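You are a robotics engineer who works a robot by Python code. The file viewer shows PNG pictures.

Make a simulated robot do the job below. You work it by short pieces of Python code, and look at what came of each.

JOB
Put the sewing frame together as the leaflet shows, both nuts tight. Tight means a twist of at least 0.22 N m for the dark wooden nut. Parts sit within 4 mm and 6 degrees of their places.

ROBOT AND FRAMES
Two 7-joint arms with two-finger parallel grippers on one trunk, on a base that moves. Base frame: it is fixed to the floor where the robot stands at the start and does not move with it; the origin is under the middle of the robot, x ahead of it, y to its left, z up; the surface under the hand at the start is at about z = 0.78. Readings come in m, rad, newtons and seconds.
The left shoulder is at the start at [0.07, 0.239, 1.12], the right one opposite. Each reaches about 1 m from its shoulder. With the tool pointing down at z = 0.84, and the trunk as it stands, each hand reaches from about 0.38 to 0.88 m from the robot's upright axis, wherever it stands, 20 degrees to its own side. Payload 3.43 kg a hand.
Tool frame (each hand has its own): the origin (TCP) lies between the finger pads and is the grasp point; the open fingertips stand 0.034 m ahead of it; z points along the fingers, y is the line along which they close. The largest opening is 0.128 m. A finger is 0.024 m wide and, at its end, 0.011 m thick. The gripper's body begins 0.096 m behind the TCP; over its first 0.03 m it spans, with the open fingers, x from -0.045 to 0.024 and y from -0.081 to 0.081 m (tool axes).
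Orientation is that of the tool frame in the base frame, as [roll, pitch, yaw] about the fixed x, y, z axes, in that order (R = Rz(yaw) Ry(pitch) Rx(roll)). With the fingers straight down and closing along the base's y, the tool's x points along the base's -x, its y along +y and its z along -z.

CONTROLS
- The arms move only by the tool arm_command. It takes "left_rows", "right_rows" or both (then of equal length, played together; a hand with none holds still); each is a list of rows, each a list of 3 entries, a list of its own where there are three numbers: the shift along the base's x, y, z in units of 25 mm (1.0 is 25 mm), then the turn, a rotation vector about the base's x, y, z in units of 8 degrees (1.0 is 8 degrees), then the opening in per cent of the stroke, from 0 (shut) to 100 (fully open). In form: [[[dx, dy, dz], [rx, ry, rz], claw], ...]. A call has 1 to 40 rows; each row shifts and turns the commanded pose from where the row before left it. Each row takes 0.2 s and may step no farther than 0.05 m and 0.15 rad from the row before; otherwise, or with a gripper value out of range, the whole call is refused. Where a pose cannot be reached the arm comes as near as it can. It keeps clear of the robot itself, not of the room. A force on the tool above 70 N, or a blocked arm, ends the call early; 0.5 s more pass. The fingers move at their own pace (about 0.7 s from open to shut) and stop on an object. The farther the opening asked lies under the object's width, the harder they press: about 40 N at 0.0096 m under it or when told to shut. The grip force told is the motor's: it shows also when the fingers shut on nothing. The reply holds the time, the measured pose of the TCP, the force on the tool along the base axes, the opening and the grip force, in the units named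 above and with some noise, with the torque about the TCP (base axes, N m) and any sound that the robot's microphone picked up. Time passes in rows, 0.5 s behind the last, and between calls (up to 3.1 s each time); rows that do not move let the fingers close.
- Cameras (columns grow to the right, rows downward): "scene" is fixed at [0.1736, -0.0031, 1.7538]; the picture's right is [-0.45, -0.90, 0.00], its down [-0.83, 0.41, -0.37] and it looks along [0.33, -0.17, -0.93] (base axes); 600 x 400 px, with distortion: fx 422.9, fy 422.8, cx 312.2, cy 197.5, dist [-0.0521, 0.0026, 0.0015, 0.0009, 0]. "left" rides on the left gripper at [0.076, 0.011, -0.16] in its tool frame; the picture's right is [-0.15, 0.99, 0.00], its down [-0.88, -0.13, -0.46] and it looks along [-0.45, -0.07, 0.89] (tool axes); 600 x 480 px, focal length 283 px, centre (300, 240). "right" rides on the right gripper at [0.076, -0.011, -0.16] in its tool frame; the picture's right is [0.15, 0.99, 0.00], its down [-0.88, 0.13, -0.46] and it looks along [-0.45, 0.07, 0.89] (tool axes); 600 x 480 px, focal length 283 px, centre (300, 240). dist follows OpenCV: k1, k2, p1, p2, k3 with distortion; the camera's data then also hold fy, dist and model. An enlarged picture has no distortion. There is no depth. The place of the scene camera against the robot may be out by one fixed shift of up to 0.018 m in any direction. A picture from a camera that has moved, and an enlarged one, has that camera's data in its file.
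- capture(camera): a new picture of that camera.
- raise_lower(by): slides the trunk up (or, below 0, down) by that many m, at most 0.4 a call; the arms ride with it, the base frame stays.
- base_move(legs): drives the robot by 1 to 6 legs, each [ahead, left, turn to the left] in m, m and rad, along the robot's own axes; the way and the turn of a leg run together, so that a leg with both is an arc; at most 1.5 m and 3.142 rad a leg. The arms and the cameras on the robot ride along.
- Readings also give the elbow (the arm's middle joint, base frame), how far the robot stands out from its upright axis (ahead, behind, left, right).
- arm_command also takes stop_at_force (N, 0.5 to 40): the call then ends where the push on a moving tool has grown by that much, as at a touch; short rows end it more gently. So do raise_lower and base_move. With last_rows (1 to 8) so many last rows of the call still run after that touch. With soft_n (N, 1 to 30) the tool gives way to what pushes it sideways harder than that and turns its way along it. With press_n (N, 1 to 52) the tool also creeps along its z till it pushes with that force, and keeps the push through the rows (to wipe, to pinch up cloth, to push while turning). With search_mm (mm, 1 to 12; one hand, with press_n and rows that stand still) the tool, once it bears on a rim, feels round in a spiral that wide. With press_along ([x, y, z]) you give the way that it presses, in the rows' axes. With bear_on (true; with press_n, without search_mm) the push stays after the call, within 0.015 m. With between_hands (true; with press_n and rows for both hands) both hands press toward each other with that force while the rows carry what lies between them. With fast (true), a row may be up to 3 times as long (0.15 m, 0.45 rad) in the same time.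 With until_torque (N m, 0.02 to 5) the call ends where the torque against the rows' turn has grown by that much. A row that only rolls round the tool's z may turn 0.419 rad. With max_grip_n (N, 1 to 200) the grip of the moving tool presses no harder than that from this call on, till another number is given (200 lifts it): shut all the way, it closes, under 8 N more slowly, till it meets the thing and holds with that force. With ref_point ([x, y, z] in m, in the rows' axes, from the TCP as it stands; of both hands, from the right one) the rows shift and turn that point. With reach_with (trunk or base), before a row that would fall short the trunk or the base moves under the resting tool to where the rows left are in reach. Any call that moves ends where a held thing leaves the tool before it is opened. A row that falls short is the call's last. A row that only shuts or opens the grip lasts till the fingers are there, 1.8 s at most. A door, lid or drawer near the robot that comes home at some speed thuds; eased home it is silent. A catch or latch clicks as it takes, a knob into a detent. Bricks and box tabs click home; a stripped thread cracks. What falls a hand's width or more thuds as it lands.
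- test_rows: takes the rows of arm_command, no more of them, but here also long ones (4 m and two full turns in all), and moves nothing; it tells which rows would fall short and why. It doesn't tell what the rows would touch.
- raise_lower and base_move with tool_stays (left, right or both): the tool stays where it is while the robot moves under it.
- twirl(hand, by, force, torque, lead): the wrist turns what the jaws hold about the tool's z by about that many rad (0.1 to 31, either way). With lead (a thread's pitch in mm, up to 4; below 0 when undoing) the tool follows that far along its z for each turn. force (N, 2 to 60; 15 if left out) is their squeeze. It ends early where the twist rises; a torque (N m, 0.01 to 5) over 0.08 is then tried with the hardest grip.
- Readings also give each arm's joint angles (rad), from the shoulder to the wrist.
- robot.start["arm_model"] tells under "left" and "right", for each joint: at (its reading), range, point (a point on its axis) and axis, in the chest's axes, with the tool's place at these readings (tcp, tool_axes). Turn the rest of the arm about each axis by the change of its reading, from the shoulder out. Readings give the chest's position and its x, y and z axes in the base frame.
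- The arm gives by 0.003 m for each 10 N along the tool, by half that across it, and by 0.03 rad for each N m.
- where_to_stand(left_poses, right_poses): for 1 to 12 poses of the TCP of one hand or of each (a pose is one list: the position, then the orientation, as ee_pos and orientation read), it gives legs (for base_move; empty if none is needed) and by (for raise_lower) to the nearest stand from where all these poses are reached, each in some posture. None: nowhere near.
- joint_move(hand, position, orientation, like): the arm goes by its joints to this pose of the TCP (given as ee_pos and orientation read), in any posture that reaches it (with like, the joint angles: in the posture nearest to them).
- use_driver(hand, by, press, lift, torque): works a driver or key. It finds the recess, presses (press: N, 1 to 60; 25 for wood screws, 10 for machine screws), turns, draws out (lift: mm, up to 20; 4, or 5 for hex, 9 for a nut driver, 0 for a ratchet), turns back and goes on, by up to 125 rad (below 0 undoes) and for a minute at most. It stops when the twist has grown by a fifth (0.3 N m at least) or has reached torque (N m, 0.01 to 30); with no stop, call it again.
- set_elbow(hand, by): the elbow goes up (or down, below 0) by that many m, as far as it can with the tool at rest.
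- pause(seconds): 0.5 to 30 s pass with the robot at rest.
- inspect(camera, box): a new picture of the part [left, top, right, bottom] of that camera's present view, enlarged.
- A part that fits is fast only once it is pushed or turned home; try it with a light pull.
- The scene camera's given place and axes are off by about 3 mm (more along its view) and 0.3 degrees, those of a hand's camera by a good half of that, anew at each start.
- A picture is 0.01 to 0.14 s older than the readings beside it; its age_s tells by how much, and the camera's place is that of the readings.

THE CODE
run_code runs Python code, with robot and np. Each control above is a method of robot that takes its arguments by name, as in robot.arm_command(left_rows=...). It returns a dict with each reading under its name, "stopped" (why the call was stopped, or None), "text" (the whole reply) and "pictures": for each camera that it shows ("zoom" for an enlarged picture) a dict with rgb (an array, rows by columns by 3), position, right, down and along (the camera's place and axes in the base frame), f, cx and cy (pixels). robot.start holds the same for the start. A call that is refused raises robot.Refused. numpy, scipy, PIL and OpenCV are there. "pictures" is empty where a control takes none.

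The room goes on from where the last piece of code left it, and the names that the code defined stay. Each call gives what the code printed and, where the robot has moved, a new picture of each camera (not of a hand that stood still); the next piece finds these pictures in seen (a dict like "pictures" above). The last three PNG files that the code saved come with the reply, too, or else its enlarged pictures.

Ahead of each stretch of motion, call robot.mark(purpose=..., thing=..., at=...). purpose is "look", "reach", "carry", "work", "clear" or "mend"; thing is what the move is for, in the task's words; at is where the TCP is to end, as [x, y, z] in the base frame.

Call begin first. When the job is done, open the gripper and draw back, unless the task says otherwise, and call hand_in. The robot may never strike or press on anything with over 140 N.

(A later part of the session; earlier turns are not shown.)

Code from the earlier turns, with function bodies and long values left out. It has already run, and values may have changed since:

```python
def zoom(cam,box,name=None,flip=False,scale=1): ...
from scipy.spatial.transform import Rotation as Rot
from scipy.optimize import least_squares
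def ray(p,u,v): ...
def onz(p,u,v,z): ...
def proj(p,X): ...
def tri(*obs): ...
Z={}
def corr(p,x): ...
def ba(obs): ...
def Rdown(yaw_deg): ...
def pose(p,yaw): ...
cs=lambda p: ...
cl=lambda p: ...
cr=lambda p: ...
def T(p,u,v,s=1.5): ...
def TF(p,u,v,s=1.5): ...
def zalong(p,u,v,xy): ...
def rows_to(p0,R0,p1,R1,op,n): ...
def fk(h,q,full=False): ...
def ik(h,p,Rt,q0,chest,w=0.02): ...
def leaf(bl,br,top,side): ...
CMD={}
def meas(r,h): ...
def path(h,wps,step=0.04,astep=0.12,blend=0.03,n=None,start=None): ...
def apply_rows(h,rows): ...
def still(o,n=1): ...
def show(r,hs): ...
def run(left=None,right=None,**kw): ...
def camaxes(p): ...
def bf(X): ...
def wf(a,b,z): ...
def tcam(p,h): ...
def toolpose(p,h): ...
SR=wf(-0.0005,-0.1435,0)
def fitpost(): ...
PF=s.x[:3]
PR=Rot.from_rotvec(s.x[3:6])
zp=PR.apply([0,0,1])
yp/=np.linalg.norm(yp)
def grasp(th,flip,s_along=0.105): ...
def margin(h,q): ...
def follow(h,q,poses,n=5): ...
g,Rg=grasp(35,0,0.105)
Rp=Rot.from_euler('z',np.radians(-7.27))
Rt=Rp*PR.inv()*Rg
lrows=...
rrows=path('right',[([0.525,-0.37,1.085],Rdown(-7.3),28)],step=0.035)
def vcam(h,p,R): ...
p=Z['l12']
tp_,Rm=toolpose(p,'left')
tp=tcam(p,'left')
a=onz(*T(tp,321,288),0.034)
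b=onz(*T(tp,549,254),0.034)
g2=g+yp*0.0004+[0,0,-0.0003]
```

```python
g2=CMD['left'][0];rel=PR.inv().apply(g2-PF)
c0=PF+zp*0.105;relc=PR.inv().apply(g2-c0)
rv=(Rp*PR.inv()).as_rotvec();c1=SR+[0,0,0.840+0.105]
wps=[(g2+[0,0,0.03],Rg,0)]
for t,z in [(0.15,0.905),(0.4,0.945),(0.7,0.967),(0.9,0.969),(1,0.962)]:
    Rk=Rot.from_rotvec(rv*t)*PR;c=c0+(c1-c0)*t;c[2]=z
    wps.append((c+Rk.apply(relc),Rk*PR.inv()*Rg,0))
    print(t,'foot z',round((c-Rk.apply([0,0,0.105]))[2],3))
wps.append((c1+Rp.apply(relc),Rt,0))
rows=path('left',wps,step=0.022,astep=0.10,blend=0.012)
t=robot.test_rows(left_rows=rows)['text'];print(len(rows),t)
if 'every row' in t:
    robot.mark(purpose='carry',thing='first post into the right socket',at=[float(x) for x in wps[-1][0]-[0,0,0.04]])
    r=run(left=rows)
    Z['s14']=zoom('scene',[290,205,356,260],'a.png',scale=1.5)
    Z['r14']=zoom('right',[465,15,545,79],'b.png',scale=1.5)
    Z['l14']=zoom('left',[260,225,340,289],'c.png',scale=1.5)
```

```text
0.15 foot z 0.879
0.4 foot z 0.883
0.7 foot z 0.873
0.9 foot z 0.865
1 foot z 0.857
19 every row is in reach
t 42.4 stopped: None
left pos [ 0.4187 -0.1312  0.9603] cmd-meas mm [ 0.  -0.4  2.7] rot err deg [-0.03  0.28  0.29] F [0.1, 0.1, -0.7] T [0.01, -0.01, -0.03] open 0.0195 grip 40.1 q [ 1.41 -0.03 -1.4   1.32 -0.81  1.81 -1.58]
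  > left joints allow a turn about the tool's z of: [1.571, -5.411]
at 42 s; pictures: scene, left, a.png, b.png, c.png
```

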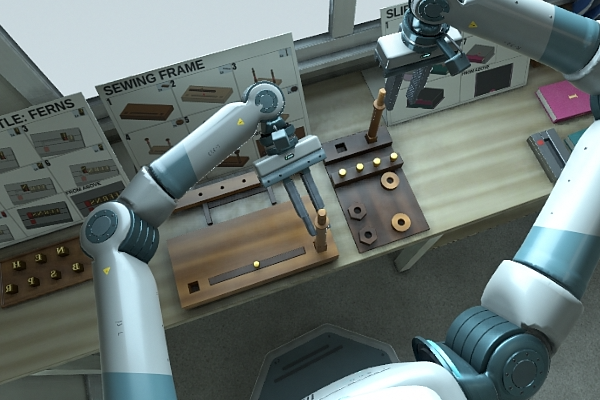

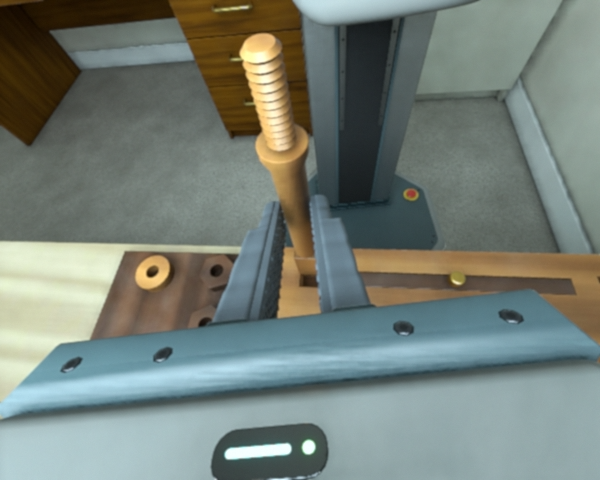

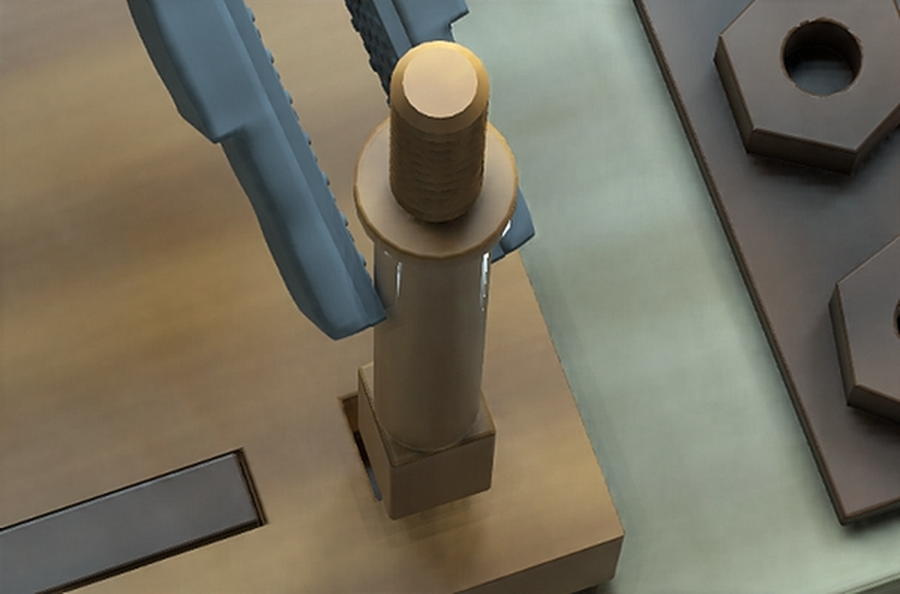

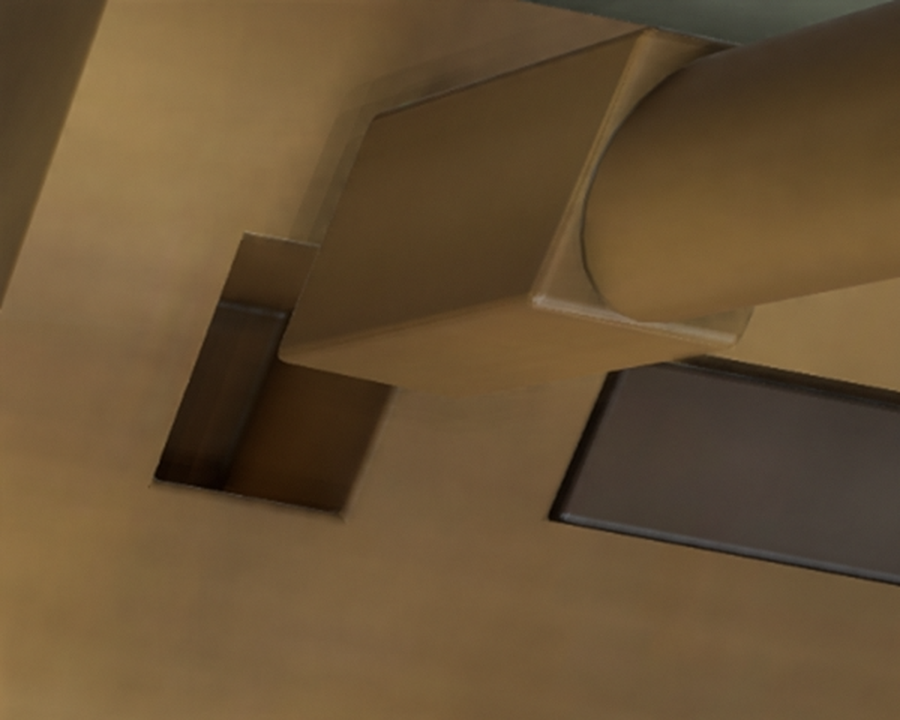

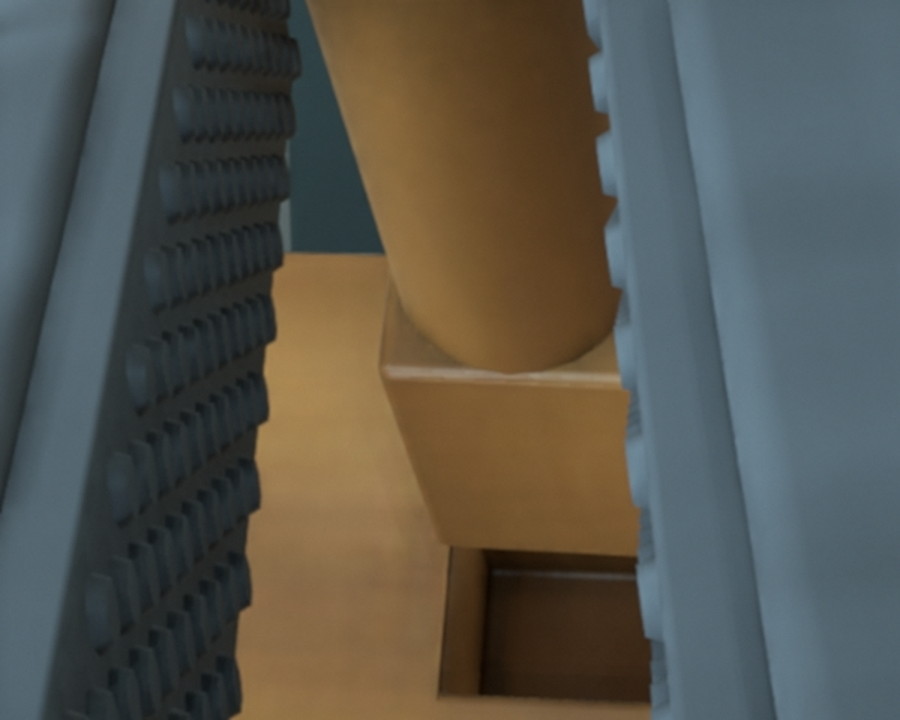

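```python
ZB=0.828
BK={'R_nr':(-0.011,-0.1545),'R_fr':(0.011,-0.1545),'R_fl':(0.011,-0.1325),'R_nl':(-0.011,-0.1325),
    'L_nr':(-0.011,0.1325),'L_fr':(0.011,0.1325),'L_fl':(0.011,0.1545),'L_nl':(-0.011,0.1545),
    'slot_fr':(0.0085,-0.1098),'slot_nr':(-0.0085,-0.1098),'slot_fl':(0.0085,0.1098),'slot_nl':(-0.0085,0.1098),'b_nr':(-0.0345,-0.178),'b_nl':(-0.0345,0.178),'b_fr':(0.122,-0.178),'b_fl':(0.122,0.178)}
hw=0.0106
PK={'top':[0,0,0.2173],'col':[0,0,0.1695]}
for n,(a,b) in {'nr':(-1,-1),'fr':(1,-1),'fl':(1,1),'nl':(-1,1)}.items():
    PK['b'+n]=[a*hw,b*hw,0];PK['t'+n]=[a*hw,b*hw,0.0403]
RB=Rot.from_euler('z',np.radians(-7.27))
def fitpose(views,K,X0,sig=0.002):
    nv=len(views)
    def f(x):
        Rm=RB*Rot.from_rotvec(x[3:6]);X=wf(*x[:3]);res=[]
        for i,(p,d) in enumerate(views):
            q=dict(p);q['position']=np.array(p['position'])+x[6+3*i:9+3*i]
            for k,uv in d.items():
                Y_=wf(*BK[k],ZB) if k in BK else X+Rm.apply(K[k])
                res+=list((proj(q,Y_)[0]*1.5-uv)/2.5)
        return np.r_[res,x[6:]/sig]
    s=least_squares(f,np.r_[X0,0,0,0,np.zeros(3*nv)],x_scale=0.001)
    J=s.jac;sd=np.sqrt(np.diag(np.linalg.inv(J.T@J)))
    print('pos mm',np.round(s.x[:3]*1000,2),'+-',np.round(sd[:3]*1000,2),'rot deg',np.round(np.degrees(s.x[3:6]),2),'+-',np.round(np.degrees(sd[3:6]),2));print('cam offs',np.round(s.x[6:]*1000,1));print(np.round(s.fun,1))
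    return s.x
x=fitpose([(cs(Z['s14']),{'tnl':(391,465),'tnr':(496,431),'tfl':(358,369),'bnl':(393,520),'bnr':(491,489),'top':(440,82),'col':(437,186),'R_fl':(338,397),'slot_fr':(243,448),'slot_nr':(268,525),'b_nr':(624,533)}),
 (Z['r14'],{'tnr':(644,29),'tfr':(528,303),'tfl':(738,348),'bnr':(373,116),'bfr':(277,361),'R_nr':(243,233),'R_fr':(152,484),'R_fl':(345,520),'slot_fr':(548,520)}),
 (Z['l14'],{'tfr':(380,377),'bfr':(443,545),'R_fr':(438,698)})],PK,[0,-0.1435,0.84])
```

```text
pos mm [  -9.22 -143.    841.62] +- [0.16 0.19 0.34] rot deg [-0.08  0.68  0.02] +- [0.11 0.11 0.36]
cam offs [-0.2 -0.1 -0.1 -1.3  0.8 -0.6 -5.2  2.5 -0.7]
[ 0.6  0.9 -0.2  0.6 -0.6 -0.4 -0.7  0.5 -0.5 -0.5  0.6  0.8 -0.2 -1.3  1.4  1.3 -0.6 -0.8  0.  -1.1  0.   0.   0.8 -0.7  0.4  1.2 -0.1 -0.3 -0.3 -0.9 -0.5
 -0.3  1.1  2.6  1.3 -1.9 -1.2 -1.9 -1.7  2.3  0.1  0.6 -0.9  1.   0.9 -2.  -0.1 -0.  -0.  -0.7  0.4 -0.3 -2.6  1.2 -0.4]
at 42 s; pictures: none, as the robot has not moved
```

```python
def correct(h,x,target,rot=True):
    X=wf(*x[:3]);dR=RB*Rot.from_rotvec(-np.array(x[3:6])*(1 if rot is True else np.array(rot)))*RB.inv()
    p,R,o=CMD[h];return wf(*target)+dR.apply(p-X),dR*R
p1,R1=correct('left',x,[0,-0.1435,0.8315])
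r=run(left=path('left',[(p1,R1,0)],n=3)+still(0,1))
Z['s15']=zoom('scene',[290,205,356,260],'a.png',scale=1.5)
Z['r15']=zoom('right',[465,15,545,79],'b.png',scale=1.5)
Z['l15']=zoom('left',[260,225,340,289],'c.png',scale=1.5)
```

```text
t 43.4 stopped: None
left pos [ 0.4264 -0.1319  0.9531] cmd-meas mm [-0.1 -1.4  0.2] rot err deg [0.18 0.06 0.27] F [0.1, 0.1, -0.2] T [-0.01, -0.01, -0.04] open 0.0195 grip 39.9 q [ 1.41 -0.04 -1.4   1.29 -0.83  1.82 -1.61]
  > left joints allow a turn about the tool's z of: [1.396, -5.411]
at 43 s; pictures: scene, left, a.png, b.png, c.png
```

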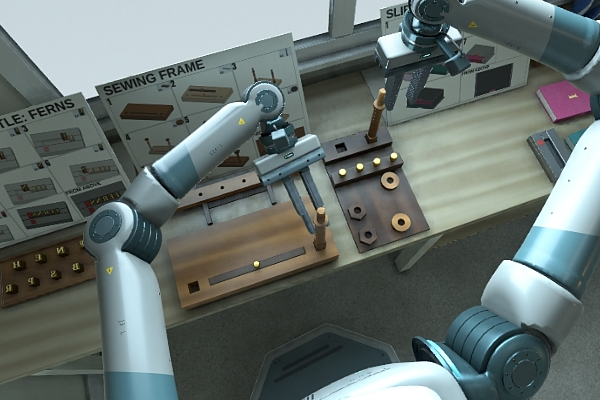

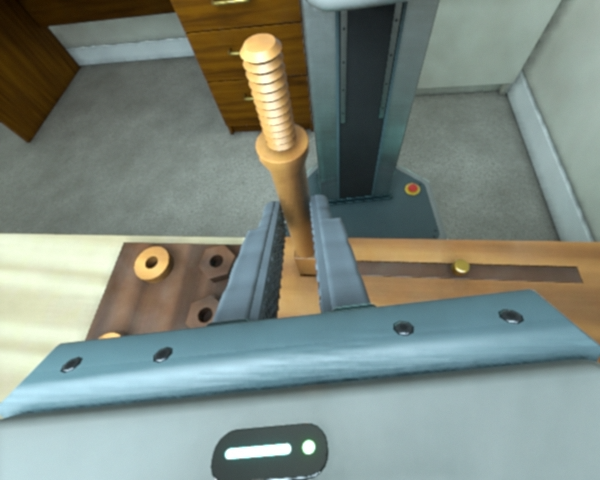

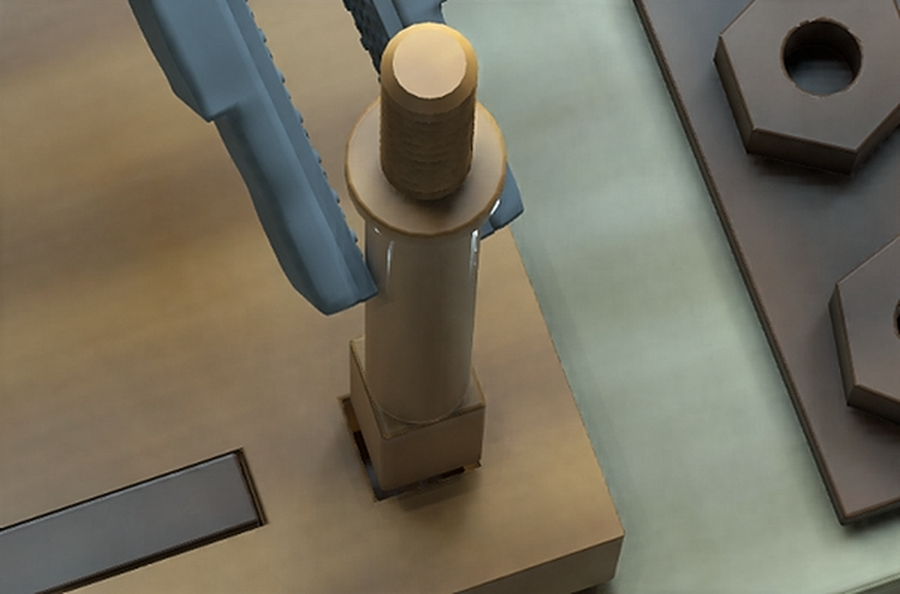

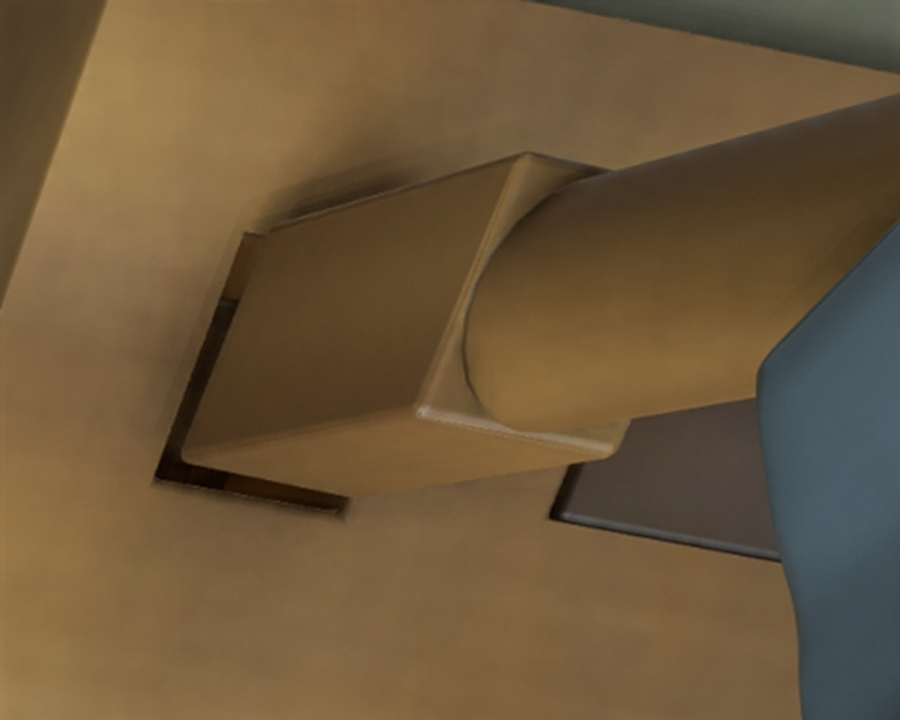

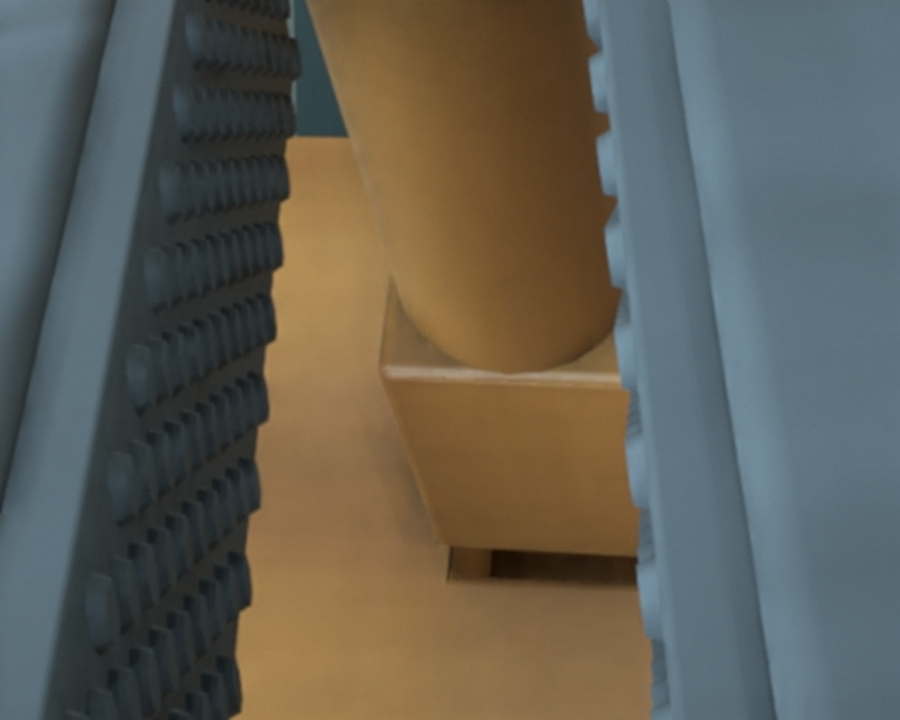

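```python
x=fitpose([(cs(Z['s15']),{'tnl':(383,438),'tnr':(486,404),'tfl':(349,341),'bnl':(383,495),'bnr':(481,461),'top':(429,62),'col':(426,164),'R_fl':(338,397),'R_nl':(376,503),'R_nr':(482,467),'slot_fr':(243,448),'slot_nr':(268,525),'b_nr':(624,533)}),
 (Z['r15'],{'tnr':(525,151),'tfr':(415,415),'tfl':(612,457),'bnr':(272,225),'bfr':(179,461),'R_nr':(243,233),'R_fr':(152,484),'R_fl':(345,520),'slot_fr':(548,520)}),
 (Z['l15'],{'tfr':(380,377),'bfr':(443,545),'R_fr':(446,582)})],PK,[0,-0.1435,0.832],sig=0.004)
```

```text
pos mm [  -0.86 -144.15  832.26] +- [0.16 0.18 0.34] rot deg [-0.23  0.34 -0.73] +- [0.11 0.12 0.37]
cam offs [ 0.4 -0.3 -1.8 -1.7  2.1 -2.7 -6.4  3.  -2.2]
[ 0.   1.  -0.3  1.4 -0.1  0.3 -0.4 -0.5 -0.3  0.3  0.4  0.7 -0.1 -1.4  1.6  1.6  0.5 -1.6 -1.6 -0.9 -0.5 -0.5  0.2 -0.8  0.4  0.4  0.3 -0.2 -0.2  0.1  1.3
  0.4 -0.4 -0.4 -0.2 -0.6  0.8  2.   0.9 -1.9 -1.3 -1.9 -1.3  2.3 -0.2  0.8 -1.   0.9  1.3 -1.9  0.1 -0.1 -0.4 -0.4  0.5 -0.7 -1.6  0.8 -0.5]
at 43 s; pictures: none, as the robot has not moved
```

```python
p1,R1=correct('left',x,[0,-0.1435,0.8312],rot=[0.7,0.7,0.7])
rows=path('left',[(p1,R1,0)],n=2)+[[[0,0,-0.12],[0,0,0],0]]*13
r=run(left=rows,stop_at_force=10)
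print('start z',p1[2])
Z['s16']=zoom('scene',[290,205,356,260],'a.png',scale=1.5)
Z['r16']=zoom('right',[465,15,545,79],'b.png',scale=1.5)
```

```text
t 47.0 stopped: stopped in row 15 (left hand): the force on the tool changed by as much as was asked; the commanded pose now lies on the row's line, as far along as the tool got
left pos [ 0.4269 -0.131   0.9208] cmd-meas mm [0. 0. 0.] rot err deg [0. 0. 0.] F [-0.9, -1.3, -0.1] T [-0.08, 0.09, 0.03] open 0.0195 grip 39.6 q [ 1.38 -0.03 -1.44  1.29 -0.85  1.79 -1.65]
  > left joints allow a turn about the tool's z of: [1.396, -5.411]
  > stopped in row 15 (left hand): the force on the tool changed by as much as was asked; the commanded pose now lies on the row's line, as far along as the tool got
start z 0.9523754490456907
at 47 s; pictures: scene, left, a.png, b.png
```

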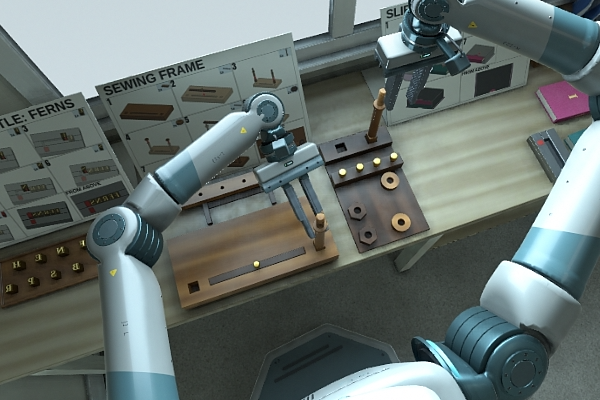

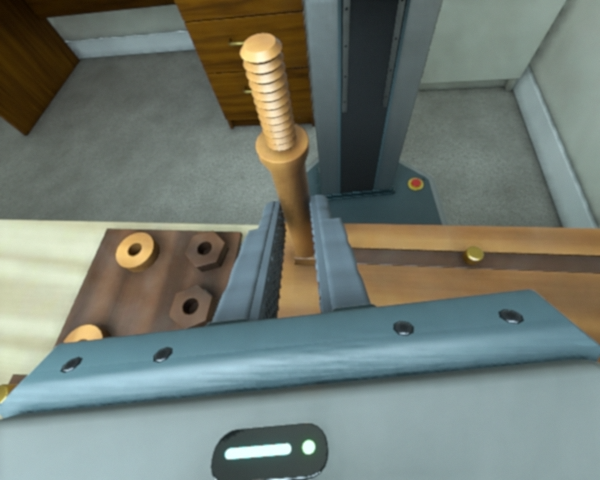

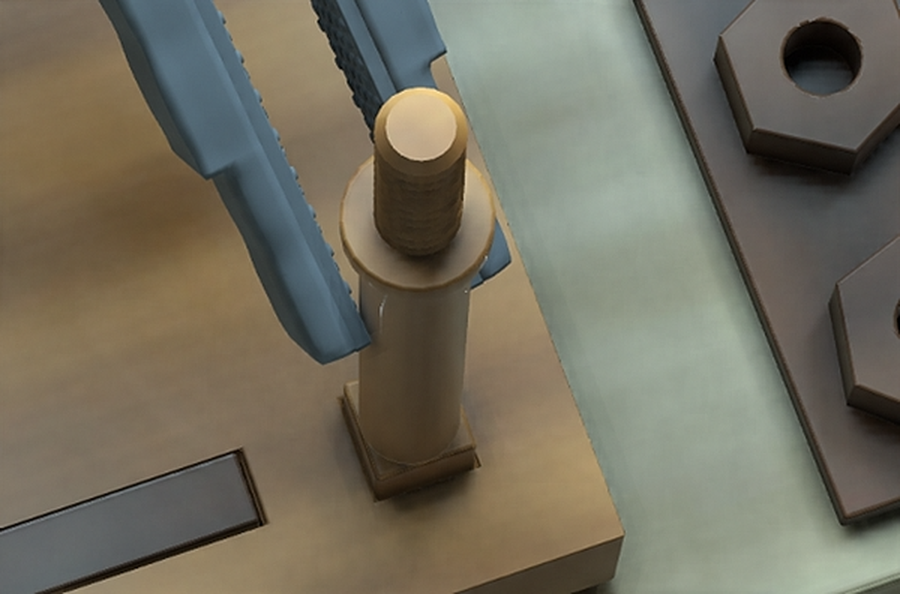

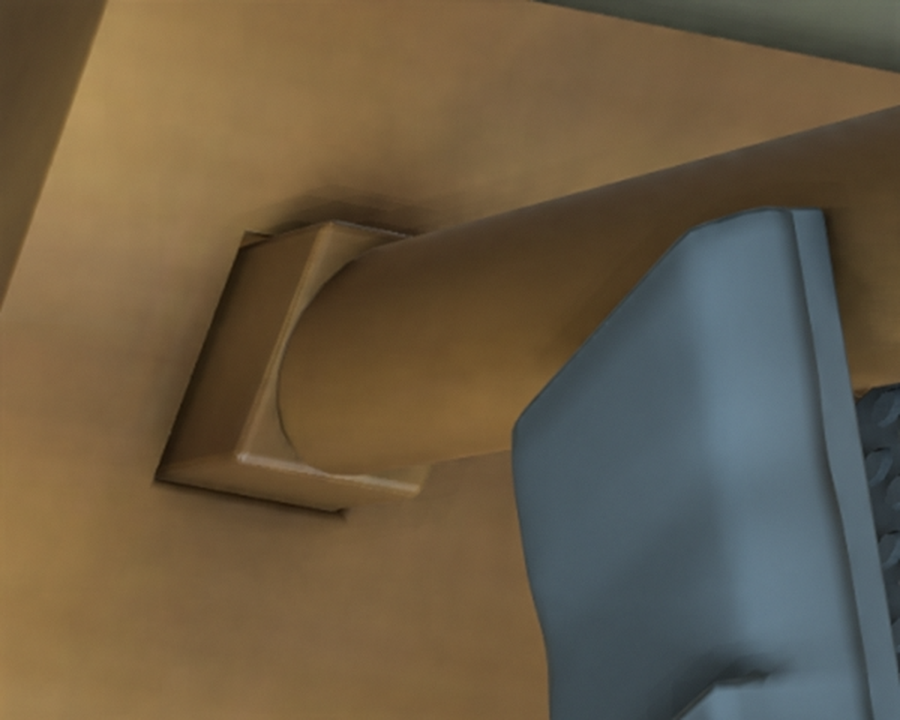

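```python
robot.mark(purpose='work',thing='press the first post home and try it',at=[float(v) for v in CMD['left'][0]])
r=run(left=still(0,5),press_n=25,press_along=[0,0,-1])
print(r['text'])
Z['r17']=zoom('right',[465,15,545,79],'a.png',scale=1.5)
```

```text
t 48.3 stopped: None
left pos [ 0.4262 -0.1316  0.915 ] cmd-meas mm [0. 0. 0.] rot err deg [0. 0. 0.] F [0.3, -0.8, 19.1] T [-0.08, 0.57, 0.03] open 0.0194 grip 39.6 q [ 1.37 -0.03 -1.44  1.27 -0.85  1.79 -1.66]
  > left joints allow a turn about the tool's z of: [1.396, -5.411]
time_s: 48.3
left_ee_pos: [0.4262, -0.1316, 0.915]
left_orientation: [-3.136, -0.956, -3.089]
left_force: [0.3, -0.8, 19.1]
left_mean force: [-0.09, -1.18, 14.84]
left_torque: [-0.08, 0.57, 0.03]
left_opening: 0.0194
left_grasp_force: 39.6
left_joint angles: [1.37, -0.028, -1.445, 1.274, -0.85, 1.794, -1.658]
left_elbow: [0.4912, 0.1956, 1.0406]
right_ee_pos: [0.5249, -0.3686, 1.0855]
right_orientation: [3.14, 0.007, 3.017]
right_force: [-0.8, 0.4, -0.5]
right_mean force: [0.06, 0.0, -0.05]
right_torque: [0.01, 0.0, -0.01]
right_opening: 0.0358
right_grasp_force: 0.1
right_joint angles: [2.105, 1.044, -1.719, 1.881, -1.227, 1.78, -2.164]
right_elbow: [0.2796, -0.5913, 1.2374]
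left joints allow a turn about the tool's z of: [1.396, -5.411]
trunk travel left (down, up): [-0.601, 0.339]
robot x, y, heading: [-0.0011, 0.0003, -0.003]
stands out: [0.68, 0.299, 0.299, 0.673]
chest position: [0.0032, -0.0016, 1.1222]
chest axes: [[1.0, 0.0, -0.0031], [0.0, 1.0, 0.0018], [0.0031, -0.0018, 1.0]]
at 48 s; pictures: scene, left, a.png
```

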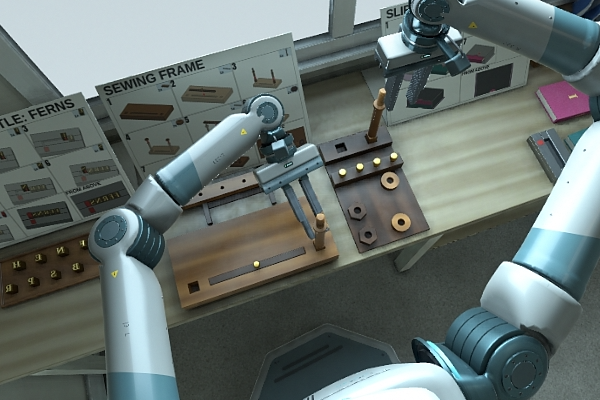

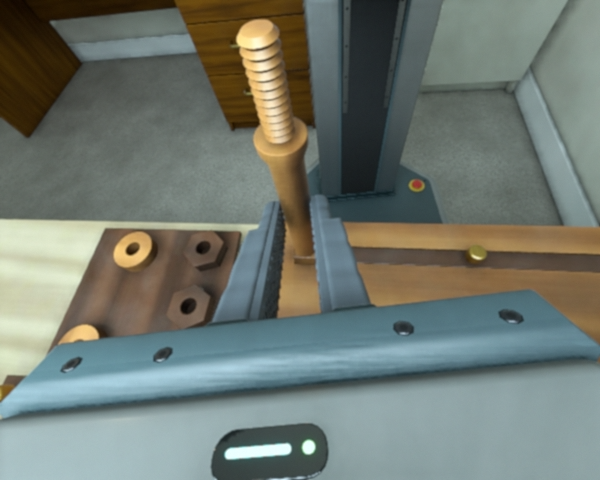

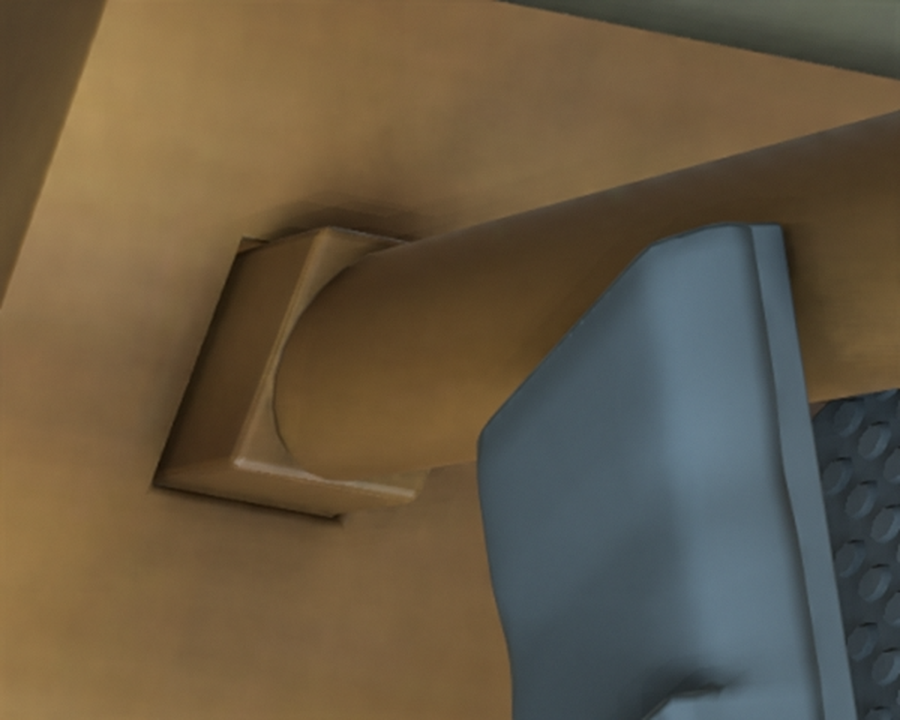

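```python
s4=cs(Z['s4']);A=onz(*T(s4,699,183),ZB);print('socket floor',zalong(*T(s4,697,229),A[:2]))
A=onz(*T(Z['r14'],156,478),ZB)
A=onz(*T(Z['l14'],441,695),ZB);print(A)
A=onz(*T(Z['l3b'],750,492),ZB);print('floor',zalong(*T(Z['l3b'],853,385),onz(*T(Z['l3b'],985,462),ZB)[:2]))
A=onz(*T(Z['r17'],156,484),ZB);print('foot top',zalong(*T(Z['r17'],234,466),A[:2]))
Z['l17']=zoom('left',[260,225,340,289],'a.png',scale=1.5)
Z['s17']=zoom('scene',[290,205,356,260],'b.png',scale=1.5)
zoom('scene',[245,60,290,95],'c.png',scale=1.5);
```

```text
socket floor [ 0.4035 -0.1461  0.7994]
[ 0.4085 -0.1481  0.828 ]
floor [0.4394 0.1597 0.8059]
foot top [ 0.4035 -0.1477  0.8428]
at 48 s; pictures: a.png, b.png, c.png
```

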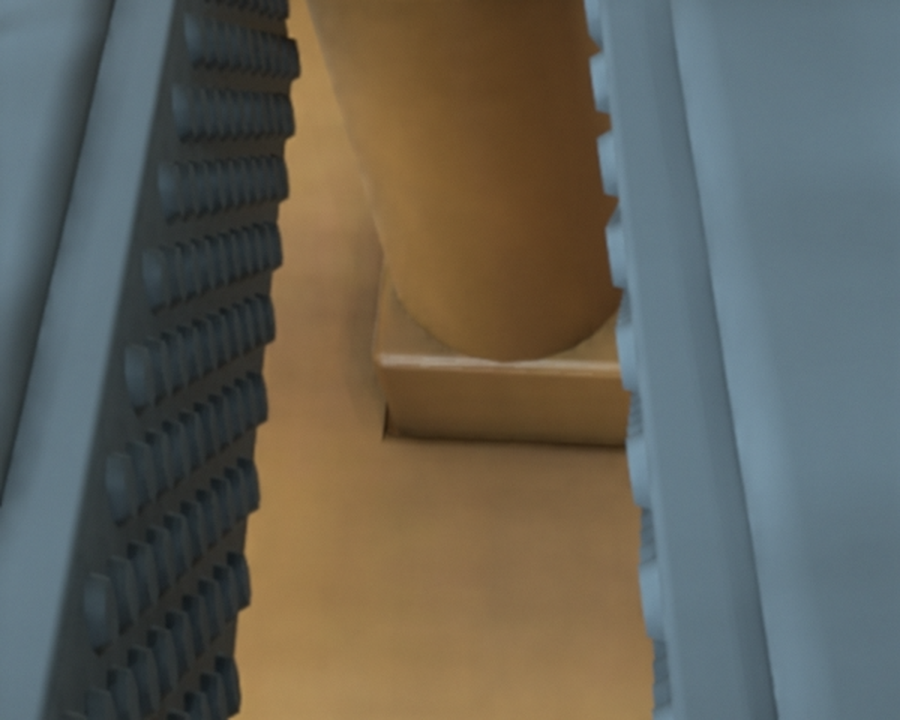

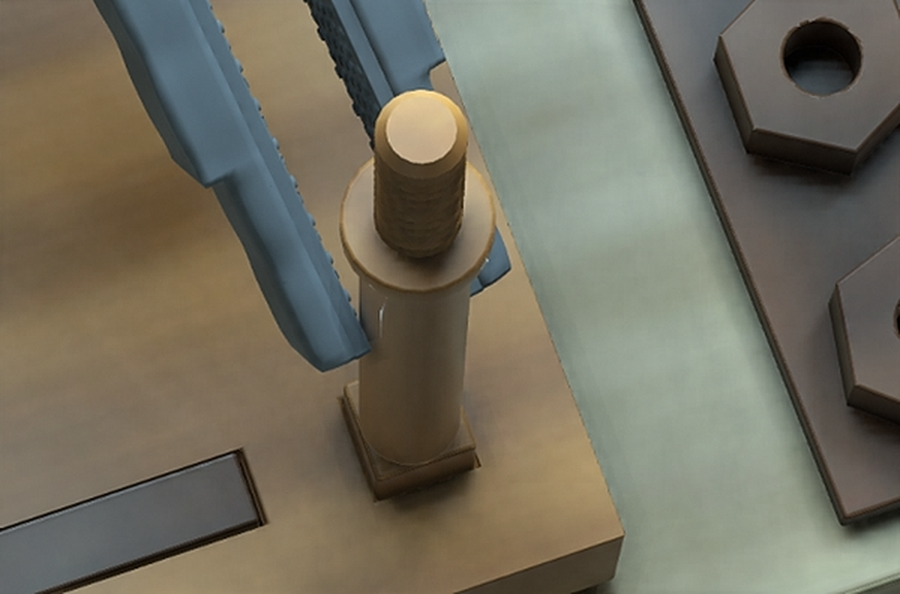

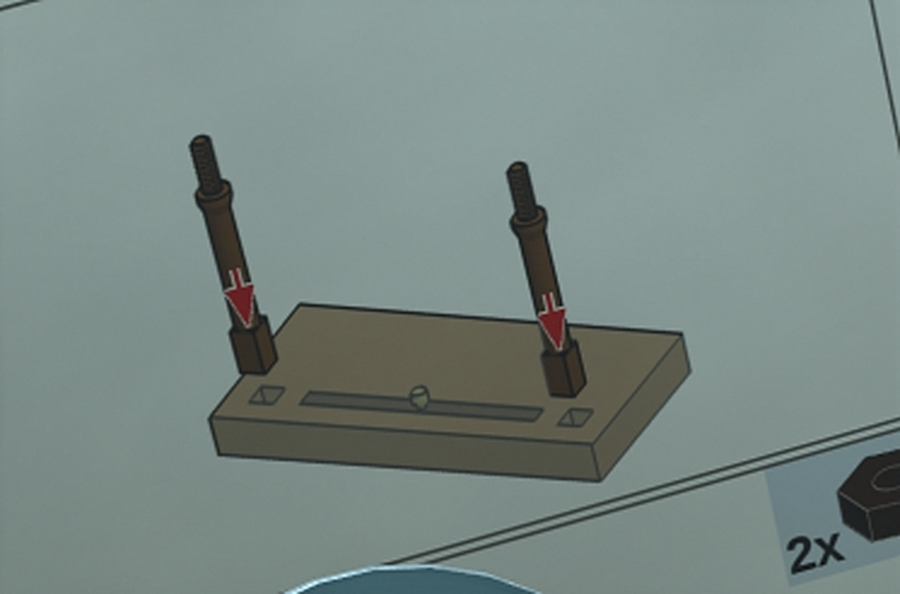

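```python
r=run(left=[[[0,0,0.08],[0,0,0],0]]*2+still(0,2))
print(r.get('left_mean force'))
Z['r18']=zoom('right',[465,15,545,79],'a.png',scale=1.5)
```

```text
t 49.2 stopped: None
left pos [ 0.4257 -0.1317  0.9151] cmd-meas mm [0.5 0.1 3.9] rot err deg [-0.22  0.22  0.  ] F [-0.1, -2.0, 9.4] T [-0.11, 0.38, 0.03] open 0.0196 grip 40.0 q [ 1.37 -0.03 -1.44  1.28 -0.85  1.79 -1.65]
  > left joints allow a turn about the tool's z of: [1.396, -5.411]
[-0.57, -0.77, 10.72]
at 49 s; pictures: scene, a.png
```

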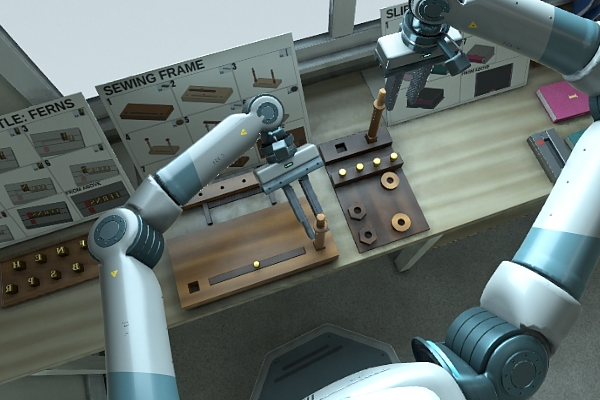

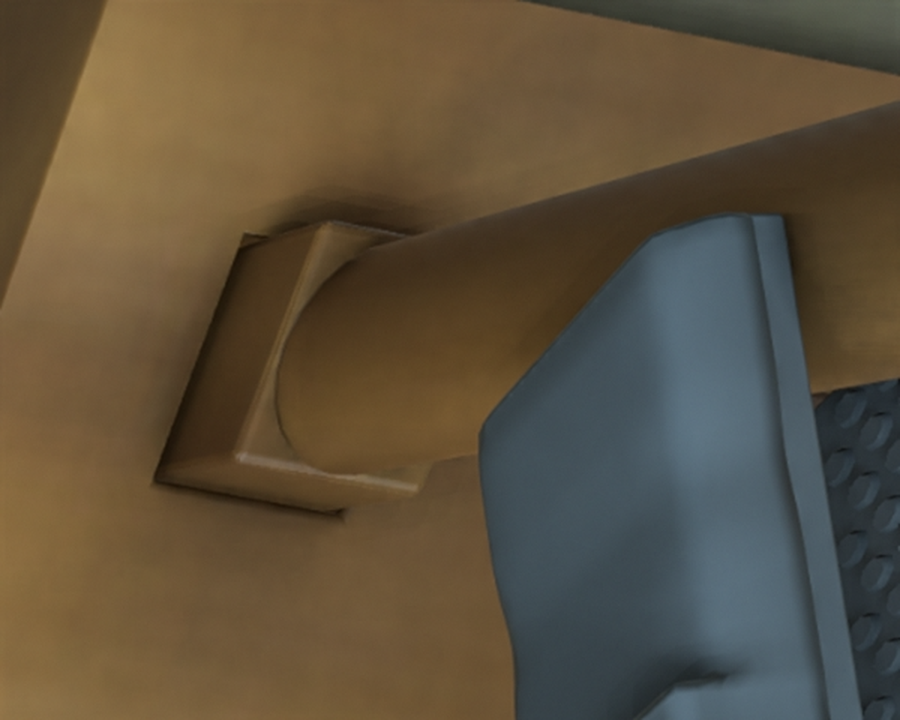

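```python
r=run(left=[[[0,0,0.14],[0,0,0],0]]*2+still(0,2))
print(r.get('left_mean force'))
Z['r18']=zoom('right',[465,15,545,79],'a.png',scale=1.5)
```

```text
t 50.1 stopped: None
left pos [ 0.428  -0.1315  0.9191] cmd-meas mm [-1.8 -0.1  6.9] rot err deg [-0.4   1.01 -0.21] F [-0.5, -0.4, -1.5] T [-0.11, 0.02, 0.04] open 0.0196 grip 39.9 q [ 1.38 -0.02 -1.44  1.29 -0.86  1.79 -1.64]
  > left joints allow a turn about the tool's z of: [1.396, -5.411]
[-0.23, -1.5, -0.92]
at 50 s; pictures: scene, left, a.png
```

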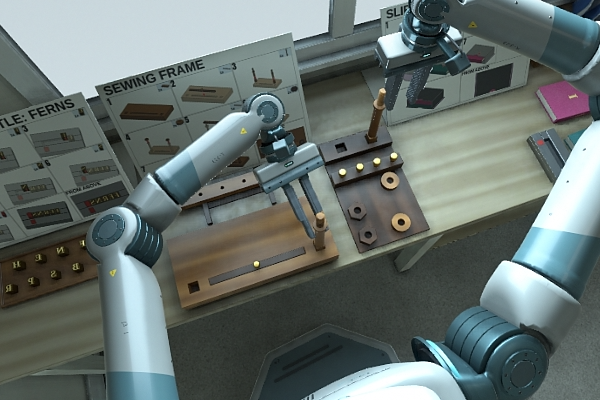

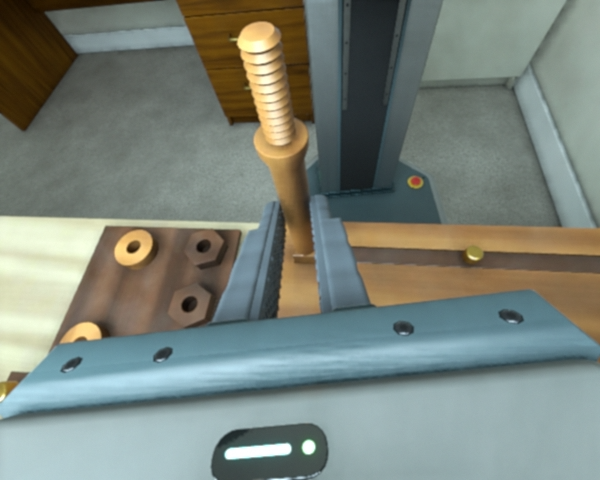

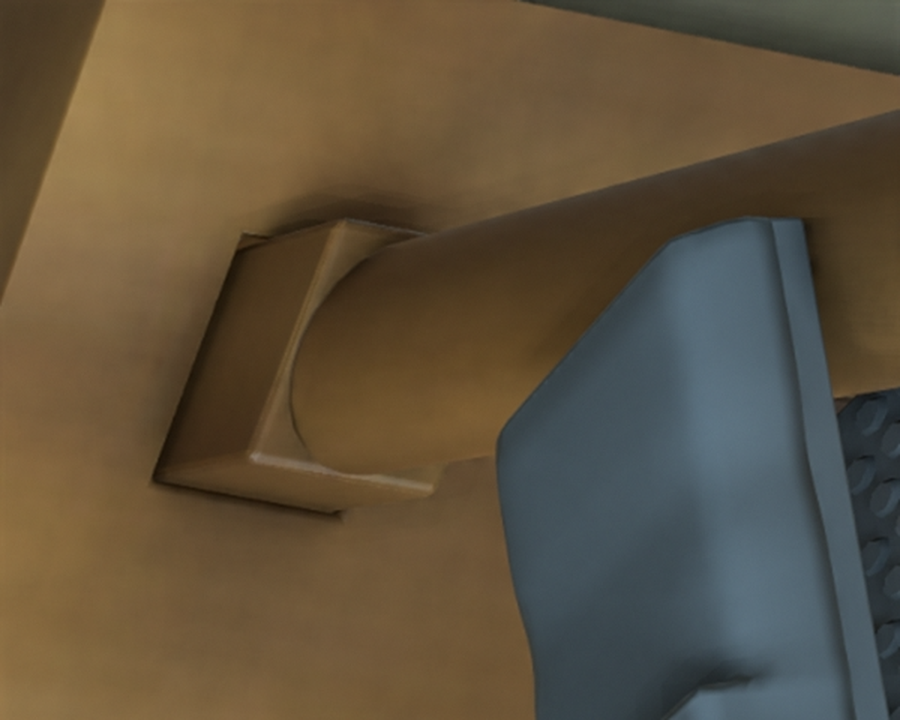

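```python
CMD['left'][:2]=meas(r,'left')
robot.mark(purpose='work',thing='seat the first post',at=[0.427,-0.1315,0.916])
r=run(left=[[[-0.01,0,-0.13],[0,0,0],0]]*2+still(0,1))
robot.mark(purpose='clear',thing='first post',at=[0.48,0.39,1.02])
r=run(left=still(32,1))
CMD['left'][:2]=meas(r,'left')
p,R,_=CMD['left'];Rv=Rdown(-7.3);rv=(Rv*R.inv()).as_rotvec()
lrows=path('left',[(p-R.apply([0,0,0.075]),R,35),([0.51,0.05,1.01],Rot.from_rotvec(rv*0.5)*R,35),([0.48,0.39,1.02],Rv,35)],step=0.04,blend=0.025)
rrows=still(28,3)+path('right',[([0.5855,-0.3735,1.062],Rdown(-7.2),28)],step=0.02)
print(robot.test_rows(left_rows=lrows,right_rows=rrows+still(28,len(lrows)-len(rrows)))['text'])
r=run(left=lrows,right=rrows)
Z['r19']=zoom('right',[260,130,340,235],'a.png',scale=1.5)
Z['s19']=zoom('scene',[290,205,356,260],'b.png',scale=1.5)
```

```text
t 50.8 stopped: None
left pos [ 0.4259 -0.1321  0.9164] cmd-meas mm [ 1.6  0.6 -3.8] rot err deg [ 0.   -0.06  0.11] F [0.6, -0.9, 5.0] T [-0.03, 0.09, 0.1] open 0.0196 grip 39.8 q [ 1.38 -0.03 -1.44  1.29 -0.86  1.79 -1.64]
  > left joints allow a turn about the tool's z of: [1.396, -5.411]
t 51.8 stopped: None
left pos [ 0.4257 -0.1317  0.9165] cmd-meas mm [ 1.8  0.2 -3.9] rot err deg [-0.22 -0.24  0.15] F [0.7, 0.0, 0.3] T [-0.01, -0.02, -0.02] open 0.0413 grip 0.0 q [ 1.38 -0.03 -1.44  1.29 -0.86  1.79 -1.64]
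  > left joints allow a turn about the tool's z of: [1.396, -5.411]
every row is in reach
t 56.5 stopped: None
left pos [0.4792 0.3899 1.0174] cmd-meas mm [0.8 0.1 2.6] rot err deg [0.12 0.22 0.41] F [0.2, 0.5, -0.5] T [0.0, 0.02, -0.02] open 0.0445 grip 0.0 q [ 1.82  1.2  -1.48  2.08 -1.34  1.8  -2.37]
right pos [ 0.5866 -0.3736  1.0643] cmd-meas mm [-1.1  0.1 -2.3] rot err deg [-0.04  0.41 -0.06] F [-0.7, -0.4, -0.5] T [0.02, 0.01, -0.01] open 0.0358 grip 0.1 q [ 2.02  0.97 -1.73  1.71 -1.3   1.74 -2.27]
  > left joints allow a turn about the tool's z of: [0.524, -5.411]
  > right joints allow a turn about the tool's z of: [5.411, -0.698]
at 57 s; pictures: scene, right, left, a.png, b.png
```

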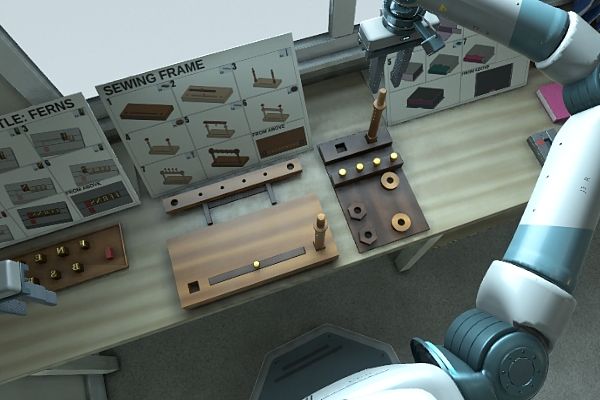

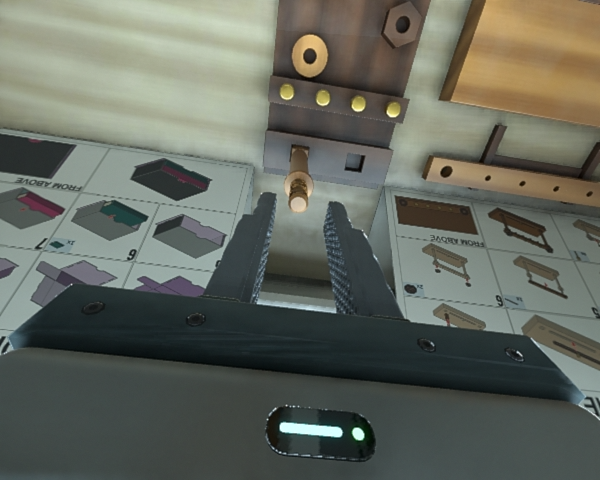

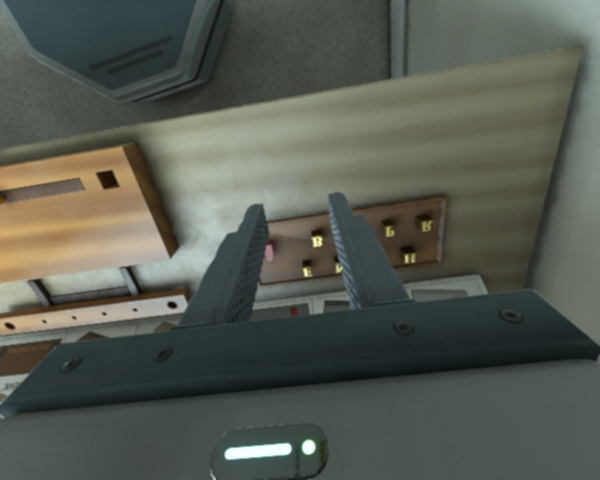

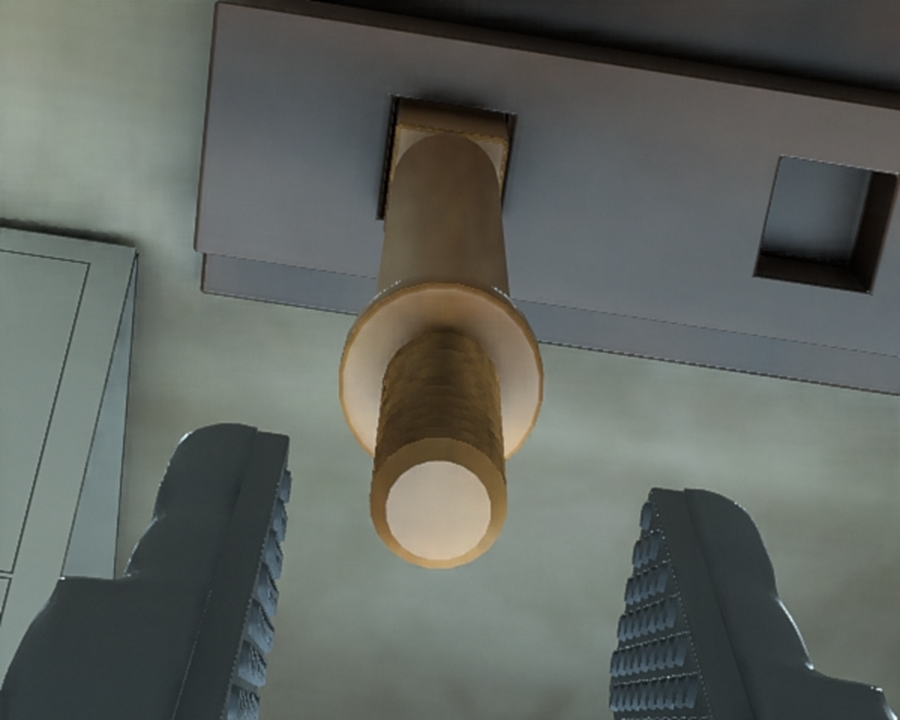

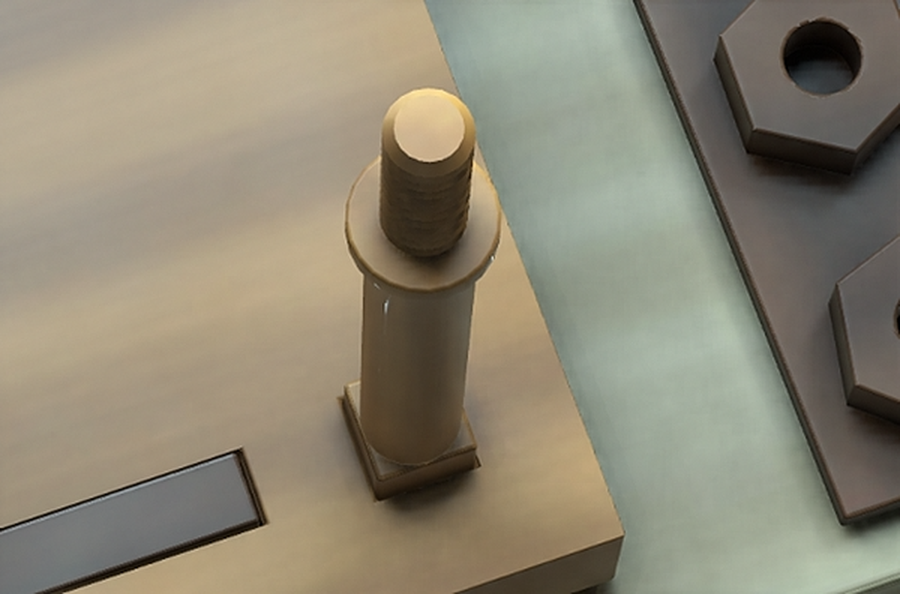

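```python
p=Z['r19'];tp=tcam(p,'right');tpos,Rm=toolpose(p,'right');print(tpos,CMD['right'][0])
X=onz(*T(tp,438,511),0.047);print(X, onz(*T(tp,441,378),0.047+0.048), 'top dia',np.linalg.norm(onz(*T(tp,386,511),0.047)-onz(*T(tp,491,511),0.047)), np.linalg.norm(onz(*T(tcam(Z['r8c'],'right'),388,599),0.045)-onz(*T(tcam(Z['r8c'],'right'),504,599),0.045)))
d=Rm.apply([X[0],X[1]-0.001,0]);p0=CMD['right'][0]+[d[0],d[1],0];print(p0)
robot.mark(purpose='reach',thing='second post',at=[float(p0[0]),float(p0[1]),1.005])
Rr=Rdown(-7.2)
rows=path('right',[([p0[0],p0[1],1.045],Rr,26),([p0[0],p0[1],1.0035],Rr,20)],step=0.025,blend=0.005)+still(0,1)
r=run(right=rows,max_grip_n=200)
Z['r20']=zoom('right',[260,130,340,270],'a.png',scale=1.5)
```

```text
[ 0.5865 -0.3734  1.0623] [ 0.5855 -0.3735  1.062 ]
[ 0.0013 -0.0012  0.047 ] [ 0.0027 -0.0012  0.095 ] top dia 0.01183816413958399 0.01180901943627862
[ 0.5839 -0.3755  1.062 ]
t 58.2 stopped: None
right pos [ 0.5833 -0.3747  1.0043] cmd-meas mm [ 0.6 -0.8 -0.8] rot err deg [ 0.13  0.27 -0.12] F [-0.6, 0.1, -1.1] T [0.02, 0.0, 0.0] open 0.0143 grip 40.2 q [ 1.95  1.   -1.78  1.77 -1.36  1.64 -2.26]
  > right joints allow a turn about the tool's z of: [5.411, -0.698]
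at 58 s; pictures: scene, right, a.png
```

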